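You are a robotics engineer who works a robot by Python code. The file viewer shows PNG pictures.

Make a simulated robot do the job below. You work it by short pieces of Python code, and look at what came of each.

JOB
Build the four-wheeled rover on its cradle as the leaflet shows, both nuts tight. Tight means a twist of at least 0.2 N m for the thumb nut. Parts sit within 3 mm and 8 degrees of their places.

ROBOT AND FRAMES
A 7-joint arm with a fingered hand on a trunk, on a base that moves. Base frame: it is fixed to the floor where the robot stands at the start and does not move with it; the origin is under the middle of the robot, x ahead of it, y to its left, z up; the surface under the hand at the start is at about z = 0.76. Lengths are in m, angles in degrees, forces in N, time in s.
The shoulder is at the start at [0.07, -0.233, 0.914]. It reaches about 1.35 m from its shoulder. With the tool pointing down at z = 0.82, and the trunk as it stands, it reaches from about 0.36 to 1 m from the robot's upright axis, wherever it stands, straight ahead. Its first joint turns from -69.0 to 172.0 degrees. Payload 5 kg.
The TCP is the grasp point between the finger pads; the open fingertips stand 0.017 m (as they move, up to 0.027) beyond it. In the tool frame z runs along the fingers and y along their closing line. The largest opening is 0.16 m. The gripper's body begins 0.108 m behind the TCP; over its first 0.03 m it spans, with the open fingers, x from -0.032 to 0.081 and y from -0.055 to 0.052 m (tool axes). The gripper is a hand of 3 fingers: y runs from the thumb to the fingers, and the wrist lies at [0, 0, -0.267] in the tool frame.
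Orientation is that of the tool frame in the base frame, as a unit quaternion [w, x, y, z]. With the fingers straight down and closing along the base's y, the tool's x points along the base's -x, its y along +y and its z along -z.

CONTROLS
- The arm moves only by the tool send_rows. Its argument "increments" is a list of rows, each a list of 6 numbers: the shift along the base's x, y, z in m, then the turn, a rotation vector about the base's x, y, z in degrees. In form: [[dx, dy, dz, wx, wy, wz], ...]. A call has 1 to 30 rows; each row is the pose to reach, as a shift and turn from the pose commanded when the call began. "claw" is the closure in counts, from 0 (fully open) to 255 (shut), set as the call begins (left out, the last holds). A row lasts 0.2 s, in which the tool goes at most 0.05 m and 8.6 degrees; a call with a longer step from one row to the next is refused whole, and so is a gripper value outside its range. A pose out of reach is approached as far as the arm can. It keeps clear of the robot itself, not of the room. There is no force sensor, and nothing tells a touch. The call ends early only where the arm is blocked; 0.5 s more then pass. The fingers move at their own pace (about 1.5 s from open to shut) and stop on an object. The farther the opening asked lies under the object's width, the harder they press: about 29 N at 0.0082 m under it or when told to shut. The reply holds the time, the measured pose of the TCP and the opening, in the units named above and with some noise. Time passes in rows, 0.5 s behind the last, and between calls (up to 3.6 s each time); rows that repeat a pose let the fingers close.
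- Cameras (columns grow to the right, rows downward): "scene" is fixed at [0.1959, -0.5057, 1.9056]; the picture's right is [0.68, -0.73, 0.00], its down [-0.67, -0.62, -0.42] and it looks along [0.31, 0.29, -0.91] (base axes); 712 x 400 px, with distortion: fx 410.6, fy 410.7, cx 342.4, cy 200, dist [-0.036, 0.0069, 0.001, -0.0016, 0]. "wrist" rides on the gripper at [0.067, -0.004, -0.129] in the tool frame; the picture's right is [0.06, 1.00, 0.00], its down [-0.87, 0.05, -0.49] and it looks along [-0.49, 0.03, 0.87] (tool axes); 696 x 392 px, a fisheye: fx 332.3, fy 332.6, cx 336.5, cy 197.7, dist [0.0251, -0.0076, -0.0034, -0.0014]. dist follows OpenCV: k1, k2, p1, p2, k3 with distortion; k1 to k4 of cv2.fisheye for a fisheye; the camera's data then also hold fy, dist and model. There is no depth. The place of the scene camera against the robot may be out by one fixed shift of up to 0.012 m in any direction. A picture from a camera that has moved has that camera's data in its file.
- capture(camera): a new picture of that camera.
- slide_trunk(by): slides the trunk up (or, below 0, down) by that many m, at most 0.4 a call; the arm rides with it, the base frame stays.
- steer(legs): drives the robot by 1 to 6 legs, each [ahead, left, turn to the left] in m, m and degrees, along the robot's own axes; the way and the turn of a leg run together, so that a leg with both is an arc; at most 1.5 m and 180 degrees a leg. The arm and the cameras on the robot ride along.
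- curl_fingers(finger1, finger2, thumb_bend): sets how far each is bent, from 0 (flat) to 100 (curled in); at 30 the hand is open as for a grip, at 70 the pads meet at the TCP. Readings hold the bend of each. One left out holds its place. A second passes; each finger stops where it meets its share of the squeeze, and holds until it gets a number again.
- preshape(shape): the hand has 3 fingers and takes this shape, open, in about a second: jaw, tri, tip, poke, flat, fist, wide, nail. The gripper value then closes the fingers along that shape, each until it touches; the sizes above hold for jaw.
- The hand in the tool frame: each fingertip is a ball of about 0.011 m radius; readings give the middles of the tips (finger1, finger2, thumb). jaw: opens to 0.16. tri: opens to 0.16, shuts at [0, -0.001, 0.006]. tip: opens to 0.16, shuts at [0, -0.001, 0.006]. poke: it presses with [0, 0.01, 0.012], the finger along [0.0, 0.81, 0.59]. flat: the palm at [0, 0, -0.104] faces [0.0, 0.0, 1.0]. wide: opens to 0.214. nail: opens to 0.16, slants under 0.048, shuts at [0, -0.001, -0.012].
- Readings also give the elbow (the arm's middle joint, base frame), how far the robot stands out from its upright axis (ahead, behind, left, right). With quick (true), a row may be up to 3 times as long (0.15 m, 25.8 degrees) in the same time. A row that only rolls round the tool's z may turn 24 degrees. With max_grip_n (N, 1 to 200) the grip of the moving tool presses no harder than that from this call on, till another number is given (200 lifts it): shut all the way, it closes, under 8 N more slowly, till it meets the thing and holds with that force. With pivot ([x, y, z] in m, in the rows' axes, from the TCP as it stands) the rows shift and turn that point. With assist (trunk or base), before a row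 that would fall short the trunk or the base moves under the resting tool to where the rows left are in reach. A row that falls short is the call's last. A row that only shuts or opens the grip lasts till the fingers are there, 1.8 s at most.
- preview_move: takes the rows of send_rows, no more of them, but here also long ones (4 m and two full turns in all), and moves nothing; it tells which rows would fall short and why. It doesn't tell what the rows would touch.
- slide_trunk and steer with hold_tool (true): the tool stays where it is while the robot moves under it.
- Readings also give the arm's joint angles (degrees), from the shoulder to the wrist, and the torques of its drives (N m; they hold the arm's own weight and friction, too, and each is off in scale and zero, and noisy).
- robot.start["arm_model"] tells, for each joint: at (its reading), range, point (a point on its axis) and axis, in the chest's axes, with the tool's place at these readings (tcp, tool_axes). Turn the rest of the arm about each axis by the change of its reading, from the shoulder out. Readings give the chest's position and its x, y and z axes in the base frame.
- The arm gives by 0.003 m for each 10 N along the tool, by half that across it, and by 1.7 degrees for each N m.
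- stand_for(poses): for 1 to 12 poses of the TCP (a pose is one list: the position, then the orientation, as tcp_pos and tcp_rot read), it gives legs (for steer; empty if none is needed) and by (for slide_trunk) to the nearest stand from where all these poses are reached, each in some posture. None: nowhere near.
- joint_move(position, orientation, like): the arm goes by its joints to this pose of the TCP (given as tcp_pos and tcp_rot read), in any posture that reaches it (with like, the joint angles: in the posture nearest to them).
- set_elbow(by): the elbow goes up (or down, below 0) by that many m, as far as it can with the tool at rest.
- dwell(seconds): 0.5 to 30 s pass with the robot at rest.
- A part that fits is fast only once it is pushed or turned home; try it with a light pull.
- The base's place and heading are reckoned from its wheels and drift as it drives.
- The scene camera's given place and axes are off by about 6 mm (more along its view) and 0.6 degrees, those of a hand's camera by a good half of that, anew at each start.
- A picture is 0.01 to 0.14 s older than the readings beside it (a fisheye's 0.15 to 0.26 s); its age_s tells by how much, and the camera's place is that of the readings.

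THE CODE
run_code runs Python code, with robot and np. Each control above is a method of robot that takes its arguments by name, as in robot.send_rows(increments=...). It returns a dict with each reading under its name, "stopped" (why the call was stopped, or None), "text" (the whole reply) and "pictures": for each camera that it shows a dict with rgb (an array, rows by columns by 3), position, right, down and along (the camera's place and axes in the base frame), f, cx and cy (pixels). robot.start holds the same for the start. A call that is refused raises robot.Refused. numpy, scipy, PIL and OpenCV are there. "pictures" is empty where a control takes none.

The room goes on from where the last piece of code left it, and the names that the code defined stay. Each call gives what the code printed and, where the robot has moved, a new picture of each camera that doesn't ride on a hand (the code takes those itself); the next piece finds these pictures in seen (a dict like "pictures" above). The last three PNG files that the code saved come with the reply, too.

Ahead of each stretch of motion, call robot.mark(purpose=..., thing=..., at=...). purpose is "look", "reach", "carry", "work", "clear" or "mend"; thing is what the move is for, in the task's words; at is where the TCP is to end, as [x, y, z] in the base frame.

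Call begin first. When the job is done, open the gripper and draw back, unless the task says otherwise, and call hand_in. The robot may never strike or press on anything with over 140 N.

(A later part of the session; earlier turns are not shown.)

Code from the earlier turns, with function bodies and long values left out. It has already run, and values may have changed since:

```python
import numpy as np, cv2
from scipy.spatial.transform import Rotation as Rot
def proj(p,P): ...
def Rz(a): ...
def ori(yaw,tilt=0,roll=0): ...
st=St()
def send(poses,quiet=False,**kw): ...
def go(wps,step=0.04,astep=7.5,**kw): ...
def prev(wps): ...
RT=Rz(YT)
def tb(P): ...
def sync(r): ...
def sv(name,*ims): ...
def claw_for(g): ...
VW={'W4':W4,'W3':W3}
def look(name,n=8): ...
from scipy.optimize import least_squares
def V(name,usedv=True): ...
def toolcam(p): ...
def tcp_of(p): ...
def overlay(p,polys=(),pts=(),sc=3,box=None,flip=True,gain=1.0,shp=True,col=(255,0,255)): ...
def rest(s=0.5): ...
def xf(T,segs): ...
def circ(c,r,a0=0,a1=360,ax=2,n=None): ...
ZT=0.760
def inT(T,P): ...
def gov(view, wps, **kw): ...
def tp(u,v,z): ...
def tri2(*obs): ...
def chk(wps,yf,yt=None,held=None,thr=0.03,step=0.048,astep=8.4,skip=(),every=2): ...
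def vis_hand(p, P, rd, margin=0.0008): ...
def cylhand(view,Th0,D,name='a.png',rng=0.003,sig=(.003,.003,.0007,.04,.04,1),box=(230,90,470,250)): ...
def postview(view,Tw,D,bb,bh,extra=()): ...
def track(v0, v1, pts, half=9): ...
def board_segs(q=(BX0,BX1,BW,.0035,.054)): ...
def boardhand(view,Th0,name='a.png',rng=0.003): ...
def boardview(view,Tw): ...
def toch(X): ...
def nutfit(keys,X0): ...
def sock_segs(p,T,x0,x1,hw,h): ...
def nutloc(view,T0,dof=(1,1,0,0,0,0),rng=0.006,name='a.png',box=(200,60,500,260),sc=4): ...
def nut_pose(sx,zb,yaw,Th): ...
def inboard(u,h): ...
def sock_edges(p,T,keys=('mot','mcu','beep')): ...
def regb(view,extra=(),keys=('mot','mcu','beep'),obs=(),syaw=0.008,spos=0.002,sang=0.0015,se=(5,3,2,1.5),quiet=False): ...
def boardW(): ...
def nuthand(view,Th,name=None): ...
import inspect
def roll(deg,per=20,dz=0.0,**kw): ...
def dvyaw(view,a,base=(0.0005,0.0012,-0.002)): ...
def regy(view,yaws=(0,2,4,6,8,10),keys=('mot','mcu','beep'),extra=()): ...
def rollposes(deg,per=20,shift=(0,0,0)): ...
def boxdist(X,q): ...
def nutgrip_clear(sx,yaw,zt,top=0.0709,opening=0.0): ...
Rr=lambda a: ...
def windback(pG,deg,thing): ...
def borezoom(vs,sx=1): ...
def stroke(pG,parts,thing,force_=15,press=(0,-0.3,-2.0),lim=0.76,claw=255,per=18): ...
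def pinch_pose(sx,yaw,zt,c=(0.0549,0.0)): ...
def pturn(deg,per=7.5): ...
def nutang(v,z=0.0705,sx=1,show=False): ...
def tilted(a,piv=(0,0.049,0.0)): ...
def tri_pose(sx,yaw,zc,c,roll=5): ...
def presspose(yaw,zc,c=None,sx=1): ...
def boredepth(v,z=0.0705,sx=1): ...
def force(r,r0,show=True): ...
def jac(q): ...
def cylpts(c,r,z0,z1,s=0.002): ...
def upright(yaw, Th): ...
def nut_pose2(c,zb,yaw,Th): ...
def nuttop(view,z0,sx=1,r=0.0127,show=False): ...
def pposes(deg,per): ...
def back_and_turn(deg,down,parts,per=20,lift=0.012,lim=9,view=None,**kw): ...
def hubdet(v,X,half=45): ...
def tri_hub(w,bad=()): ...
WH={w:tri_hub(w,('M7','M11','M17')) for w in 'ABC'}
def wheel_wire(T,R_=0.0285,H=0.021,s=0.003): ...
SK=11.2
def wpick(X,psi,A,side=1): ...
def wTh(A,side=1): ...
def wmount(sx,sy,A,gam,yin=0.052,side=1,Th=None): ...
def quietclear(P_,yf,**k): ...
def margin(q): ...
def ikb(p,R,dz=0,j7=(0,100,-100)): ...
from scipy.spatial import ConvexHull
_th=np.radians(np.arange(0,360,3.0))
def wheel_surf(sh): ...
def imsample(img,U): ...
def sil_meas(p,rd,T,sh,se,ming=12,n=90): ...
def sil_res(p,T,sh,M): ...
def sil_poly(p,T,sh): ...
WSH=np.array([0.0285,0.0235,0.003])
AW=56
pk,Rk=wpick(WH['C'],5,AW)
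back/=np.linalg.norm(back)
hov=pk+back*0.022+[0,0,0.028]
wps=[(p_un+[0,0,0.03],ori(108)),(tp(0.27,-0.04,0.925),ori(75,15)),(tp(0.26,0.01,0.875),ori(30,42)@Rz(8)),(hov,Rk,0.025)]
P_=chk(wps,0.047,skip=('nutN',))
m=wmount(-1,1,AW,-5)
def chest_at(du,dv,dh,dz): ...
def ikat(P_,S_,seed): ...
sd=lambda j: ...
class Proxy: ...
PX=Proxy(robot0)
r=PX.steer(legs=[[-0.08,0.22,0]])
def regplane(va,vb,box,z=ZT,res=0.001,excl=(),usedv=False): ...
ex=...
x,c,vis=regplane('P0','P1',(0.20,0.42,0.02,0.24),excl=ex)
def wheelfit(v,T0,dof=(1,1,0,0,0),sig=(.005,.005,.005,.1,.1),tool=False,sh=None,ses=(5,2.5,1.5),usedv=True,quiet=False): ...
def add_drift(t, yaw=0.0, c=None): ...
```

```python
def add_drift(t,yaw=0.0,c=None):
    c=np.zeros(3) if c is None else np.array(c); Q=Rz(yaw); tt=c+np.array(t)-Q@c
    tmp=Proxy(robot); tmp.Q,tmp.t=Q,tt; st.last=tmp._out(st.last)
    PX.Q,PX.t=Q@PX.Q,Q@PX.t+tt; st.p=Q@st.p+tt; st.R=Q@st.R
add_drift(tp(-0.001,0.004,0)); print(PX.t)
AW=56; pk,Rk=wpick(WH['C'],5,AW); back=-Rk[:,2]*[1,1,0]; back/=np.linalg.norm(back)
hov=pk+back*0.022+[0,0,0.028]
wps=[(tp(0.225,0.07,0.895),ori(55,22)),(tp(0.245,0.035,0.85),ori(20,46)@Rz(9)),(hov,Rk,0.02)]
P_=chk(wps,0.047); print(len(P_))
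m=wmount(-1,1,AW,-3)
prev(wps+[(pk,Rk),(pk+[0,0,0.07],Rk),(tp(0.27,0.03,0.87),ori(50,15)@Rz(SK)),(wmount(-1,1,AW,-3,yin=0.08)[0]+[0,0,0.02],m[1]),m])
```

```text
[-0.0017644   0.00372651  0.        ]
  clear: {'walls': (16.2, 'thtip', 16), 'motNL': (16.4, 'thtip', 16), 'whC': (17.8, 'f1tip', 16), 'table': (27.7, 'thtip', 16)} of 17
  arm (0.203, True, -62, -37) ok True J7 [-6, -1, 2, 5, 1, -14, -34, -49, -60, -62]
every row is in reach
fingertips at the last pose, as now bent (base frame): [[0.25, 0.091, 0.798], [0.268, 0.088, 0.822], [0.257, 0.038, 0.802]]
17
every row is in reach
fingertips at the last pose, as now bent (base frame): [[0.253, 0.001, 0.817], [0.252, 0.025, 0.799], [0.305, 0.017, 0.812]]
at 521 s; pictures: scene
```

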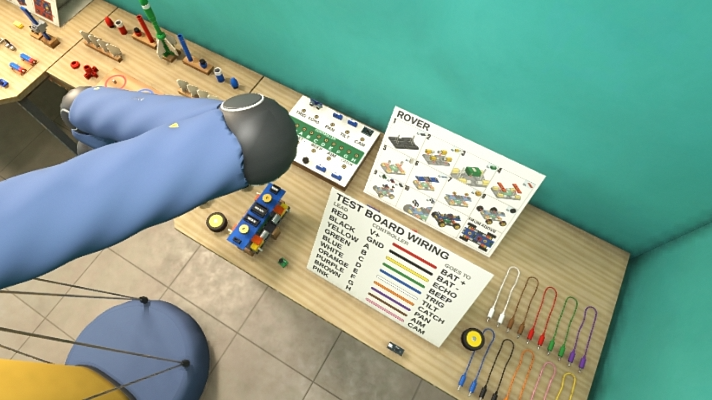

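```python
PX.mark(purpose='reach',thing='first wheel',at=list(map(float,pk)))
r=send(P_+[P_[-1]],claw=claw_for(0.076),max_grip_n=22); rfree=r; print(r['joint angles'],r['fingertips'])
look('P2'); TC=wheelfit('P2',(np.r_[WH['C'][:2],ZT],np.eye(3)),dof=(1,1,1,0,0),sig=(.005,.005,.003,1,1),ses=(8,4,2,1.5)); print(np.round(tb(TC[0])*1000,1))
p=V('P2'); sv('a.png',overlay(p,[sil_poly(p,TC,WSH)]+list(boardW()),sc=2.3,gain=1.3))
```

```text
t 524.7 tcp [0.2496, 0.0672, 0.8091] err mm [ 0.2 -0.5 -0.6] deg [-0.1  0.1  0.1] gap 0.0753 stopped None
[23.8, 42.6, -102.5, 112.4, 83.5, -51.5, -49.4] [[0.015, 0.0468, 0.0058], [-0.0151, 0.0478, 0.0072], [0.0002, -0.05, 0.0051]]
 wheel P2 n 90 med 0.26 d [-2.3  3.1 -1.6] sd [0.29 0.07 0.11]
[278.9  21.5 758.4]
at 525 s; pictures: scene, a.png
```

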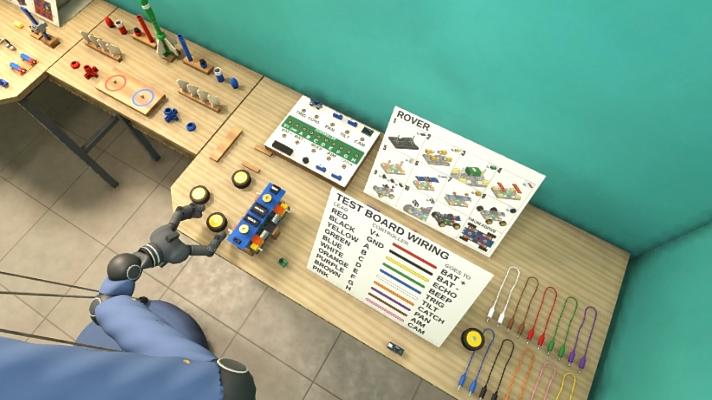

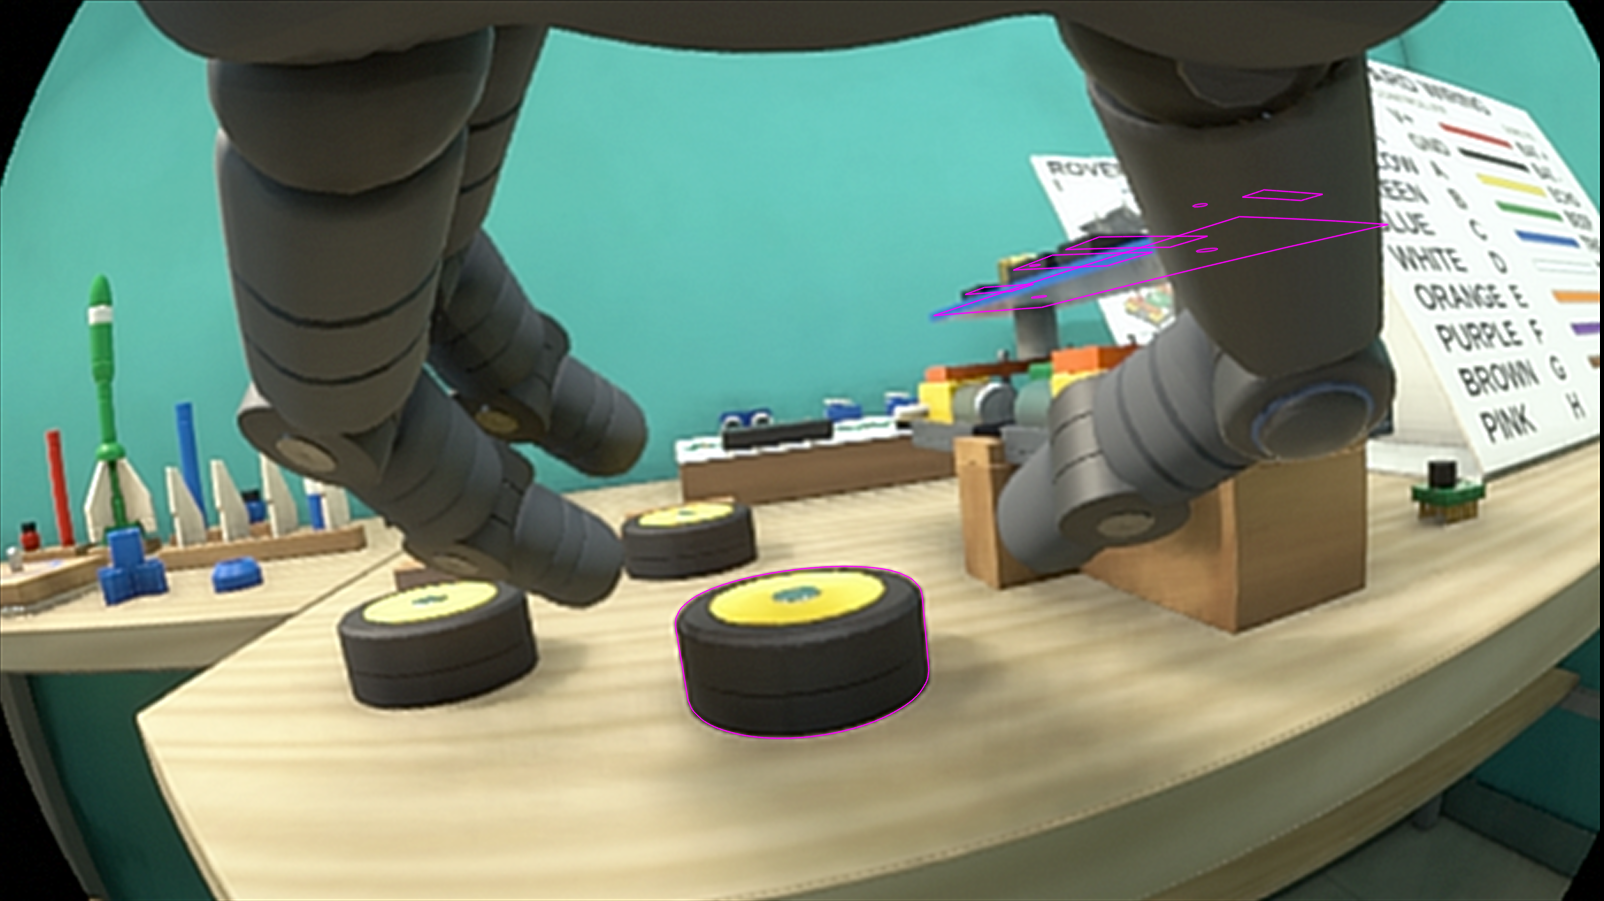

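```python
p=V('P2'); sh=WSH.copy(); x=np.r_[TC[0],sh[1:]]
for se in(2,1.5):
    M=sil_meas(p,VW['P2']['rd'],(x[:3],np.eye(3)),np.r_[sh[0],x[3:]],se,n=160)
    s=least_squares(lambda x:sil_res(p,(x[:3],np.eye(3)),np.r_[sh[0],x[3:]],M),x,loss='cauchy',f_scale=0.3,x_scale=0.001); x=s.x
print(np.round(tb(x[:3])*1000,1),np.round(x[3:]*1000,2),np.median(np.abs(s.fun)))
u=proj(p,x[:3]+[0,0,0.012]); T=(x[:3],np.eye(3))
sv('a.png',overlay(p,[sil_poly(p,T,np.r_[sh[0],x[3:]])]+xf(T,[circ((0,0,x[3]),0.02),circ((0,0,x[3]/2),0.0285)[:]]),sc=9,box=(u[0]-75,u[1]-48,u[0]+75,u[1]+48),gain=1.8))
WSH2=np.r_[sh[0],x[3:]]; TC=T
pk,Rk=wpick(TC[0],5,AW); pk=pk+[0,0,TC[0][2]-ZT]
prev([(pk,Rk)])
```

```text
[278.3  21.5 758.7] [23.32  3.29] 0.1935808365526463
every row is in reach
fingertips at the last pose, as now bent (base frame): [[0.27, 0.119, 0.772], [0.287, 0.115, 0.796], [0.275, 0.02, 0.769]]
at 525 s; pictures: scene, a.png
```

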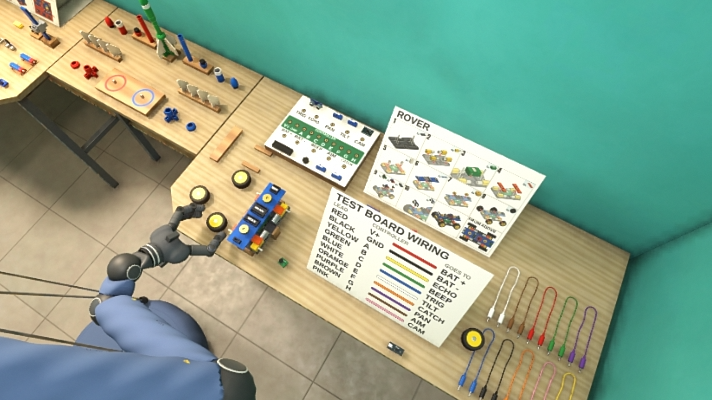

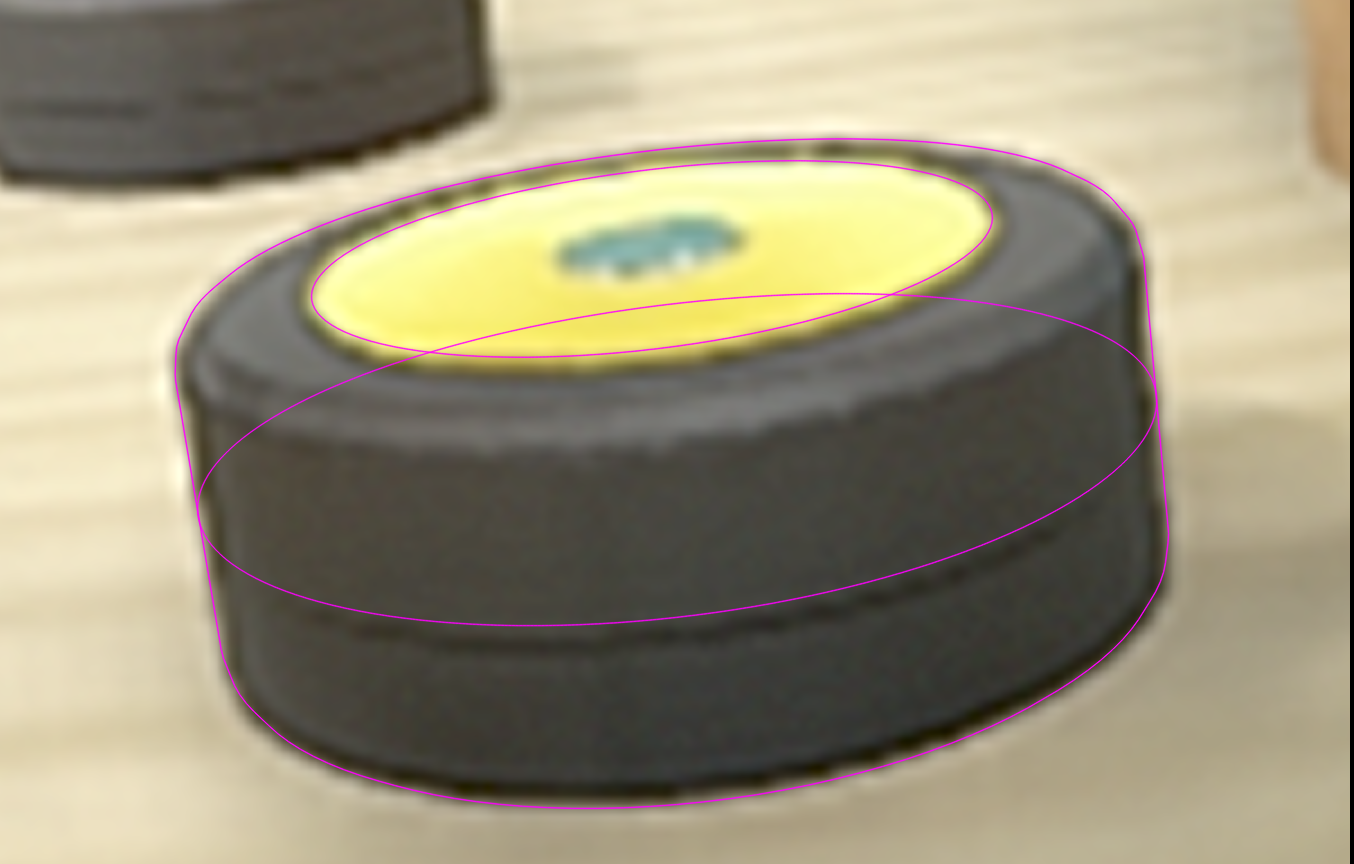

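```python
WSH=np.array([0.0285,0.0233,0.0032])
r=gov('P2',[(pk+back*0.004+[0,0,0.008],Rk,0.014),(pk+[0,0,0.0006],Rk,0.004),(pk+[0,0,0.0006],Rk)]); force(r,rfree); rfree=r; print(r['joint angles'])
look('P3'); T=wheelfit('P3',TC,dof=(1,1,1,0,0),sig=(.005,.005,.003,1,1),ses=(6,3,1.5)); t,Rv=tcp_of(V('P3'))
def tips_in_wheel(view,T):
    t,Rv=tcp_of(V(view)); fw=Rv[:,2]*[1,1,0]; a=Rv@np.array([np.sin(np.radians(SK)),np.cos(np.radians(SK)),0]); a[2]=0; a/=np.linalg.norm(a); f=np.cross(a,[0,0,1])
    print('  tips (fwd,side,up) mm',[np.round(np.array([(t+Rv@X-T[0])@f,(t+Rv@X-T[0])@a,(t+Rv@X-T[0])[2]])*1000,1) for X in VW[view]['rd']['fingertips']])
tips_in_wheel('P3',T); p=V('P3'); sv('a.png',overlay(p,[sil_poly(p,T,WSH)],sc=2.3,gain=1.3))
```

```text
t 526.2 tcp [0.2693, 0.0711, 0.7829] err mm [ 1.5 -1.1 -0.7] deg [-0.4  0.   0.1] gap 0.075 stopped None
  F(chassis axes) [-0.2  0.2 -5. ] resid [-0.08  0.47  1.04  0.58 -0.09 -0.14  0.19]
[17.5, 42.0, -92.0, 108.5, 74.4, -49.0, -46.9]
 wheel P3 n 77 med 0.29 d [-1.2 -1.1  0.7] sd [0.27 0.06 0.1 ]
  tips (fwd,side,up) mm [array([ 1.8, 46.7, 16.1]), array([19.5, 42. , 40.1]), array([  0.2, -50.4,  14.2])]
at 526 s; pictures: scene, a.png
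```

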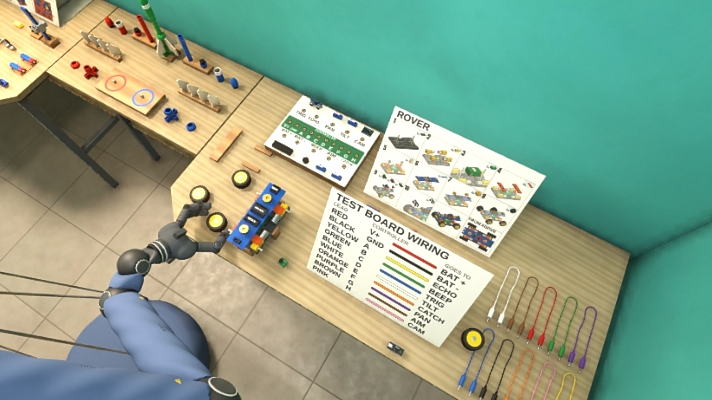

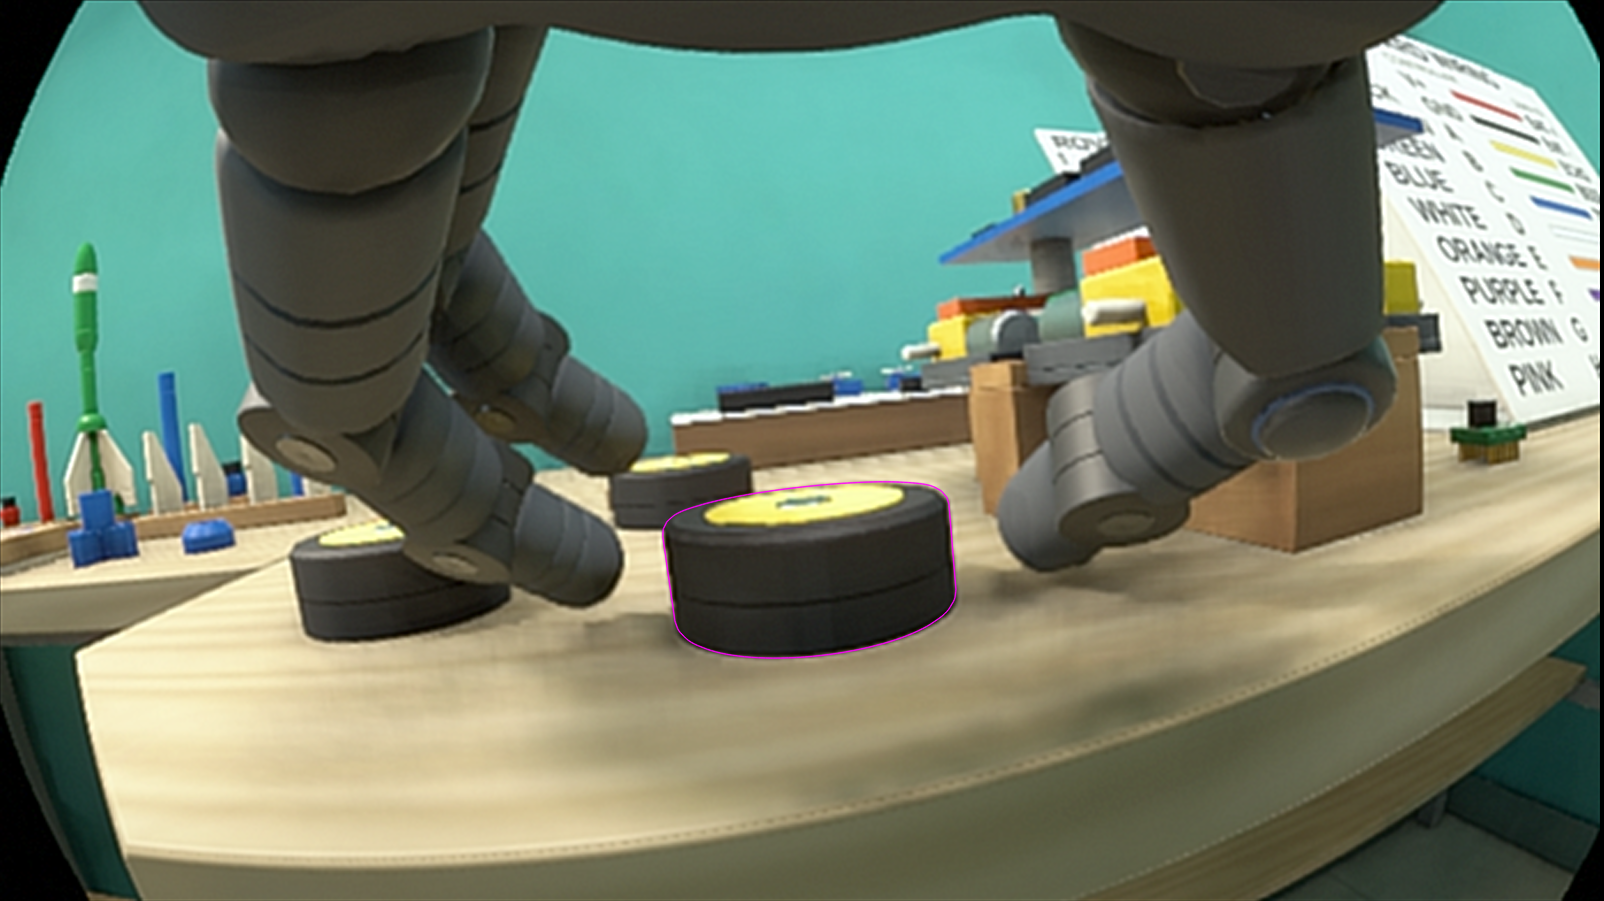

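```python
r=send([(st.p+back*0.001+[0,0,-0.002],st.R.copy())]*3,claw=claw_for(0.049)); force(r,rfree); print(r['fingertips'])
r=rest(0.5); print(r['fingertips'],r['finger_gap'])
look('P4'); T4=wheelfit('P4',T,dof=(1,1,1,1,1),sig=(.005,.005,.003,.05,.05),ses=(6,3,1.5)); tips_in_wheel('P4',T4); print('axis',np.round(T4[1][:,2],3))
p=V('P4'); sv('a.png',overlay(p,[sil_poly(p,T4,WSH)],sc=2.3,gain=1.3))
```

```text
t 527.3 tcp [0.2681, 0.0699, 0.7819] err mm [ 1.3 -2.2  0.3] deg [ 0.1 -0.   0.1] gap 0.0473 stopped None
  F(chassis axes) [-1.8  1.1  3.6] resid [-0.13  0.43 -0.54 -0.25 -0.02  0.12 -0.25]
[[0.0147, 0.0385, 0.006], [-0.015, 0.0225, 0.0036], [-0.0001, -0.0336, 0.003]]
[[0.016, 0.0386, 0.0073], [-0.0151, 0.0307, 0.0065], [-0.0001, -0.0355, 0.0037]] 0.0489
 wheel P4 n 51 med 0.12 d [  0.2   0.4  -0.3 -15.6  51.3] sd [0.46 0.09 0.13 4.16 3.63]
  tips (fwd,side,up) mm [array([ 1.7, 36.7, 11.6]), array([17.1, 23. , 36.2]), array([ -0.5, -39.1,  15.1])]
axis [0.051 0.016 0.999]
at 528 s; pictures: scene, a.png
```

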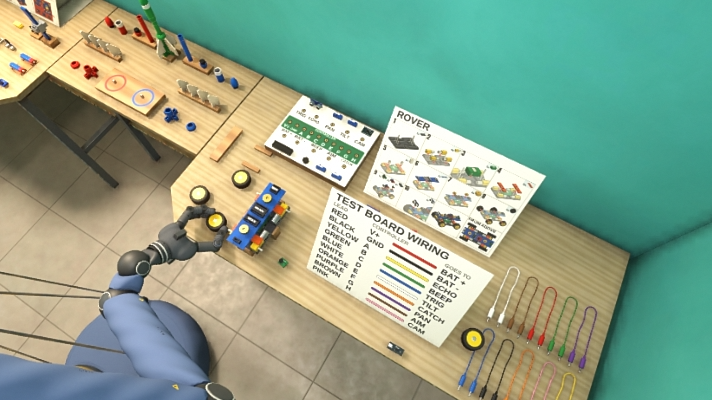

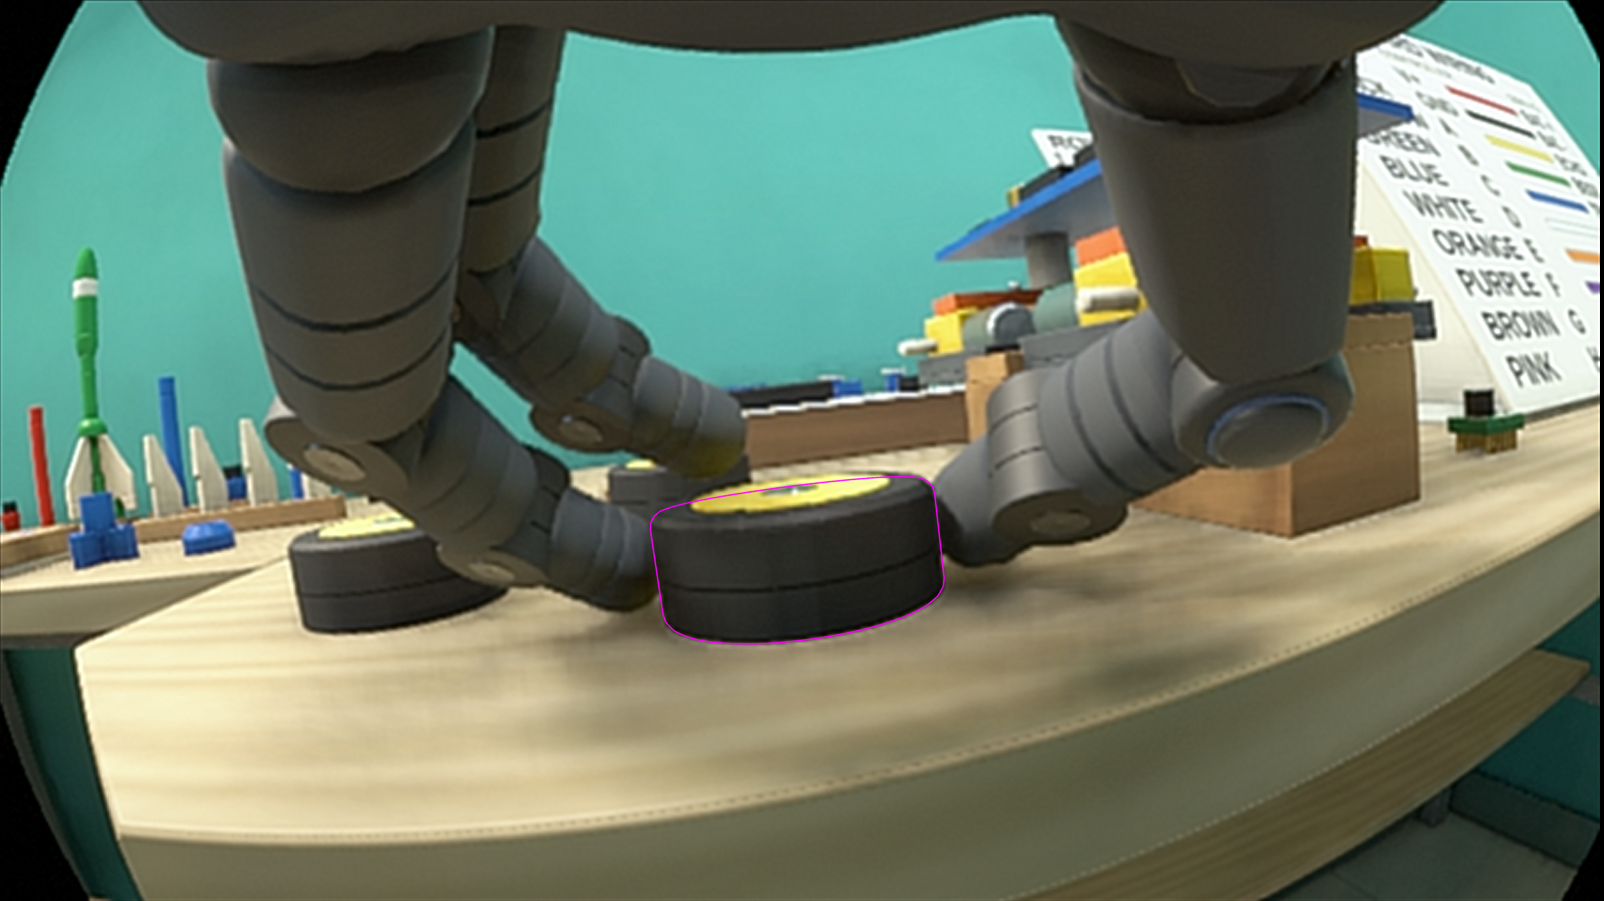

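```python
m=wmount(-1,1,AW,-3)
PX.mark(purpose='carry',thing='first wheel to the left front shaft',at=list(map(float,m[0])))
r=go([(st.p+[0,0,0.008],None,0.004),(st.p+[0,0.005,0.04],None,0.016)]); print(r['fingertips'])
look('P5'); t,Rv=tcp_of(V('P4')); Th=(Rv.T@(T4[0]-t),Rv.T@T4[1])
def wheelhand(v,Th,name='a.png',ses=(6,3,1.5),sig=(.004,.004,.004,.15,.15)):
    T=wheelfit(v,Th,dof=(1,1,1,1,1),sig=sig,tool=True,ses=ses); c=T[0]+T[1][:,2]*WSH[1]/2; n=T[1][:,2]
    print('  centre in tool',np.round(c*1000,1),'axis',np.round(n,3),'A',round(np.degrees(np.arctan2(np.hypot(n[0],n[1]),-n[2])),1),'skew',round(np.degrees(np.arctan2(n[1],-n[0])),1))
    if name:
        p=toolcam(VW[v]); sv(name,overlay(p,[sil_poly(p,T,WSH)]+xf(T,[circ((0,0,WSH[1]),0.02),circ((0,0,0.0108),0.0285)]),st.silM['m'][::2],sc=6,box=(240,85,460,215),gain=1.7))
    return T
ThW=wheelhand('P5',Th)
```

```text
t 529.9 tcp [0.2689, 0.0762, 0.8221] err mm [ 2.1 -0.9  0.5] deg [ 0.1 -0.   0.2] gap 0.0497 stopped None
[[0.015, 0.037, 0.0069], [-0.0142, 0.0326, 0.0066], [0.0, -0.0369, 0.005]]
 wheel P5 n 58 med 0.18 d [ -4.1  -1.4   1.4  29.6 -25.5] sd [0.73 0.12 0.14 4.91 4.94]
  centre in tool [10.3  1.4  2.2] axis [-0.832  0.145 -0.535] A 57.6 skew 9.9
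at 530 s; pictures: scene, a.png
```

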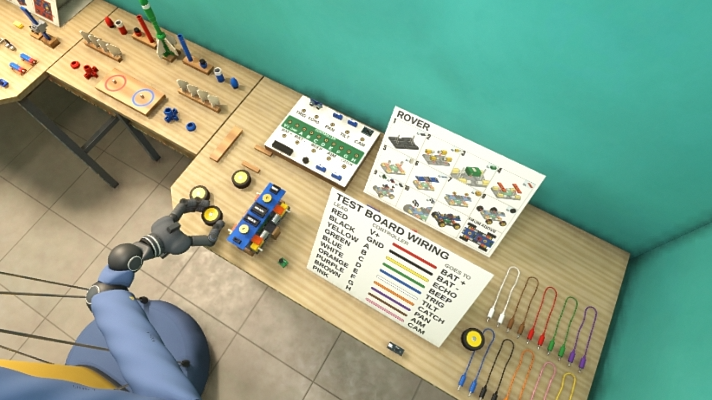

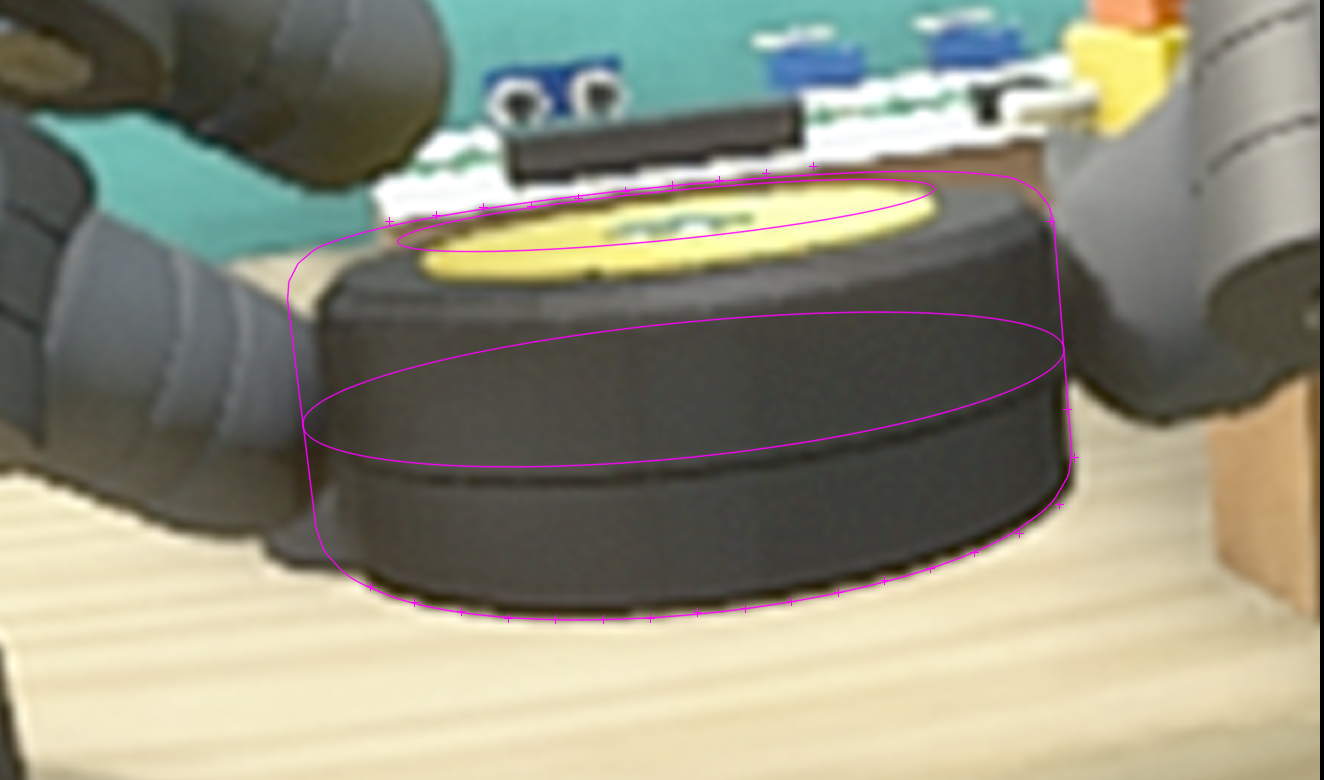

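```python
WP=dict(R=0.0285,W=0.0233,s=0.0032,rh=0.0203,zh0=0.0225,zh1=0.0233,zg=0.0106)
def hull_meas(p,P,img,se,sign,ming,n,rd=None):
    U=proj(p,P); hv=ConvexHull(U).vertices; A=U[hv]; B=np.roll(A,-1,0); L=np.linalg.norm(B-A,axis=1); cs=np.r_[0,np.cumsum(L)]
    s=(np.arange(n)+.5)/n*cs[-1]; i=np.searchsorted(cs,s)-1; f=((s-cs[i])/L[i])[:,None]; i0=hv[i]; i1=np.roll(hv,-1)[i]
    u=A[i]*(1-f)+B[i]*f; d=(B-A)[i]/L[i,None]; N=np.c_[d[:,1],-d[:,0]]; N*=np.sign(((u-U.mean(0))*N).sum(1))[:,None]
    ts=np.arange(-se-1,se+1.01,0.25); pr=imsample(img,u[:,None]+ts[None,:,None]*N[:,None])*sign; gr=pr[:,4:]-pr[:,:-4]; tt=ts[2:-2]
    k=(gr*np.exp(-tt**2/(2*(1.2*se)**2))).argmax(1); gm=gr[np.arange(n),k]; ok=(gm>ming)&(k>1)&(k<len(tt)-2); off=np.zeros(n)
    for j in np.where(ok)[0]:
        a,b=max(0,k[j]-5),min(len(tt),k[j]+6); w=np.clip(gr[j,a:b]-0.4*gm[j],0,None); off[j]=(w*tt[a:b]).sum()/w.sum()
    ok&=(u[:,0]>3)&(u[:,0]<692)&(u[:,1]>3)&(u[:,1]<388)
    if rd is not None: ok&=vis_hand(p,P[i0]*(1-f)+P[i1]*f,rd,-0.001)
    return dict(i0=i0[ok],i1=i1[ok],f=f[ok],N=N[ok],m=(u+off[:,None]*N)[ok],inside=(pr[:,0]*sign)[ok])
def ring(r,z): return np.c_[r*np.cos(_th),r*np.sin(_th),z+0*_th]
def wparts(W_): return dict(t=wheel_surf([W_['R'],W_['W'],W_['s']]),h=np.r_[ring(W_['rh'],W_['zh0']),ring(W_['rh'],W_['zh1'])],g=ring(W_['R'],W_['zg']))
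def wmeas(p,rd,T,W_,se):
    S=wparts(W_); rgb=p['rgb'].astype(np.float32); g=rgb.mean(2); M={}
    M['t']=hull_meas(p,inT(T,S['t']),g,se,1,14,100,rd); k=M['t']['inside']<105
    M['t']={a:b[k] for a,b in M['t'].items()}
    cam=T[1].T@(p['position']-T[0])
    if cam[2]>W_['zh1']+0.004: M['h']=hull_meas(p,inT(T,S['h']),(rgb[...,0]+rgb[...,1])/2,se,-1,30,70,rd)
    d=cam[:2]/np.linalg.norm(cam[:2]); i=np.where(S['g'][:,:2]@d/W_['R']>0.5)[0]; P=inT(T,S['g']); u=proj(p,P[i]); N=proj(p,P[i]+T[1][:,2]*0.001)-u
    tt=proj(p,P[(i+1)%len(P)])-u; tt/=np.linalg.norm(tt,axis=1)[:,None]; N=np.c_[tt[:,1],-tt[:,0]]
    ts=np.arange(-se-2,se+2.01,0.25); pr=sum(imsample(g,u[:,None]+ts[None,:,None]*N[:,None]+tt[:,None]*a) for a in(-1,0,1))/3
    c=(pr[:,:-16]+pr[:,16:])/2-pr[:,8:-8]; k=c.argmax(1); t2=ts[8:-8]; ok=(c.max(1)>2.0)&(k>0)&(k<len(t2)-1); off=np.zeros(len(i))
    for j in np.where(ok)[0]:
        a,b=max(0,k[j]-4),min(len(t2),k[j]+5); w=np.clip(c[j,a:b]-0.4*c[j,k[j]],0,None); off[j]=(w*t2[a:b]).sum()/w.sum()
    if rd is not None: ok&=vis_hand(p,P[i],rd,0)
    M['g']=dict(i0=i[ok],i1=i[ok],f=np.zeros((ok.sum(),1)),N=N[ok],m=(u+off[:,None]*N)[ok]); return M
def wres(p,T,W_,M):
    S=wparts(W_); out=[]
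    for k,m in M.items():
        if len(m['i0'])==0: continue
        U=proj(p,inT(T,S[k][np.r_[m['i0'],m['i1']]])).reshape(-1,2); n=len(m['i0']); out.append(((U[:n]*(1-m['f'])+U[n:]*m['f']-m['m'])*m['N']).sum(1))
    return np.concatenate(out)
Ts={'P2':TC,'P3':T}; names=['W','s','rh','zh0','zh1','zg']; 
Ts['P3']=wheelfit('P3',TC,dof=(1,1,1,0,0),sig=(.005,.005,.003,1,1),ses=(6,3,1.5))
x=np.r_[[WP[k] for k in names],Ts['P2'][0],Ts['P3'][0]]
mk=lambda x:dict(WP,**dict(zip(names,x[:6])))
for se in(2.5,1.5):
    Ms={v:wmeas(V(v),VW[v]['rd'],(x[6+3*i:9+3*i],np.eye(3)),mk(x),se) for i,v in enumerate(Ts)}
    s=least_squares(lambda x:np.r_[np.concatenate([wres(V(v),(x[6+3*i:9+3*i],np.eye(3)),mk(x),Ms[v]) for i,v in enumerate(Ts)])],x,loss='cauchy',f_scale=0.3,x_scale=0.001); x=s.x
print(dict(zip(names,np.round(x[:6]*1000,2))),np.round(tb(x[6:9])*1000,1),np.round(tb(x[9:])*1000,1),'med',np.median(np.abs(s.fun)),{v:{k:len(m['f']) for k,m in M.items()} for v,M in Ms.items()})
WP=mk(x); WSH=np.array([WP['R'],WP['W'],WP['s']])
def wheelfit(v,T0,dof=(1,1,0,0,0),sig=(.005,.005,.005,.1,.1),tool=False,ses=(5,2.5,1.5),usedv=True,quiet=False):
    p=toolcam(VW[v]) if tool else V(v,usedv); idx=np.where(dof)[0]; sig=np.array(sig)[idx]; x=np.zeros(len(idx))
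    def TT(x):
        d=np.zeros(5); d[idx]=x; Q=T0[1]@Rot.from_rotvec([d[3],d[4],0]).as_matrix(); m=np.array([0,0,WP['W']/2])
        return (T0[0]+T0[1]@(m+d[:3])-Q@m,Q)
    for se in ses:
        M=wmeas(p,VW[v]['rd'],TT(x),WP,se); sc_=0.3*max(1,se/2)
        s=least_squares(lambda x:np.r_[(lambda e:np.sign(e)*np.sqrt(np.log1p(e*e)))(wres(p,TT(x),WP,M)/sc_)*0.6,x/sig],x,x_scale=sig); x=s.x
    if not quiet: print(' wheel',v,{k:len(m['f']) for k,m in M.items()},'med',np.round(np.median(np.abs(wres(p,TT(x),WP,M))),2),'d',np.round(x*1000,1),'sd',np.round(np.sqrt(np.diag(np.linalg.inv(s.jac.T@s.jac)))*1000,2))
    st.silM={'m':np.concatenate([m['m'] for m in M.values()])}; return TT(x)
def wheelhand(v,Th,name='a.png',ses=(5,3,2,1.5),sig=(.003,.003,.003,.1,.1)):
    T=wheelfit(v,Th,dof=(1,1,1,1,1),sig=sig,tool=True,ses=ses); c=T[0]+T[1][:,2]*WSH[1]/2; n=T[1][:,2]
    print('  centre in tool',np.round(c*1000,1),'A',round(np.degrees(np.arctan2(np.hypot(n[0],n[1]),-n[2])),1),'skew',round(np.degrees(np.arctan2(n[1],-n[0])),1))
    if name:
        p=toolcam(VW[v]); sv(name,overlay(p,[sil_poly(p,T,WSH)]+xf(T,[circ((0,0,WP['zh1']),WP['rh']),circ((0,0,WP['zg']),0.0285)]),st.silM['m'][::3],sc=6,box=(240,85,460,215),gain=1.7))
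    return T
t,Rv=tcp_of(V('P3')); Th3=(Rv.T@(x[9:]-t),Rv.T); Th3=(Th3[0]+Rv.T@np.array([0,0,0.001]),Th3[1])
Th4=wheelhand('P4',Th3,name='b.png'); ThW=wheelhand('P5',Th4)
```

```text
wheel P3 n 77 med 0.29 d [-1.2 -1.1  0.7] sd [0.27 0.06 0.1 ]
{'W': np.float64(21.11), 's': np.float64(0.43), 'rh': np.float64(19.75), 'zh0': np.float64(21.81), 'zh1': np.float64(22.35), 'zg': np.float64(9.44)} [278.6  21.5 759.8] [277.1  20.6 760.2] med 0.11811201753700687 {'P2': {'t': 78, 'h': 70, 'g': 33}, 'P3': {'t': 69, 'h': 61, 'g': 40}}
 wheel P4 {'t': 48, 'h': 64, 'g': 40} med 0.13 d [  0.5   2.5   1.7 -13.3   2.6] sd [0.25 0.08 0.06 2.01 2.18]
  centre in tool [8.9 2.8 6.4] A 56.4 skew 11.6
 wheel P5 {'t': 52, 'h': 70, 'g': 39} med 0.11 d [ 0.9 -2.2 -0.9  7.9 14.9] sd [0.27 0.08 0.05 1.86 1.95]
  centre in tool [8.8 0.6 7.5] A 57.2 skew 11.0
at 530 s; pictures: b.png, a.png
```

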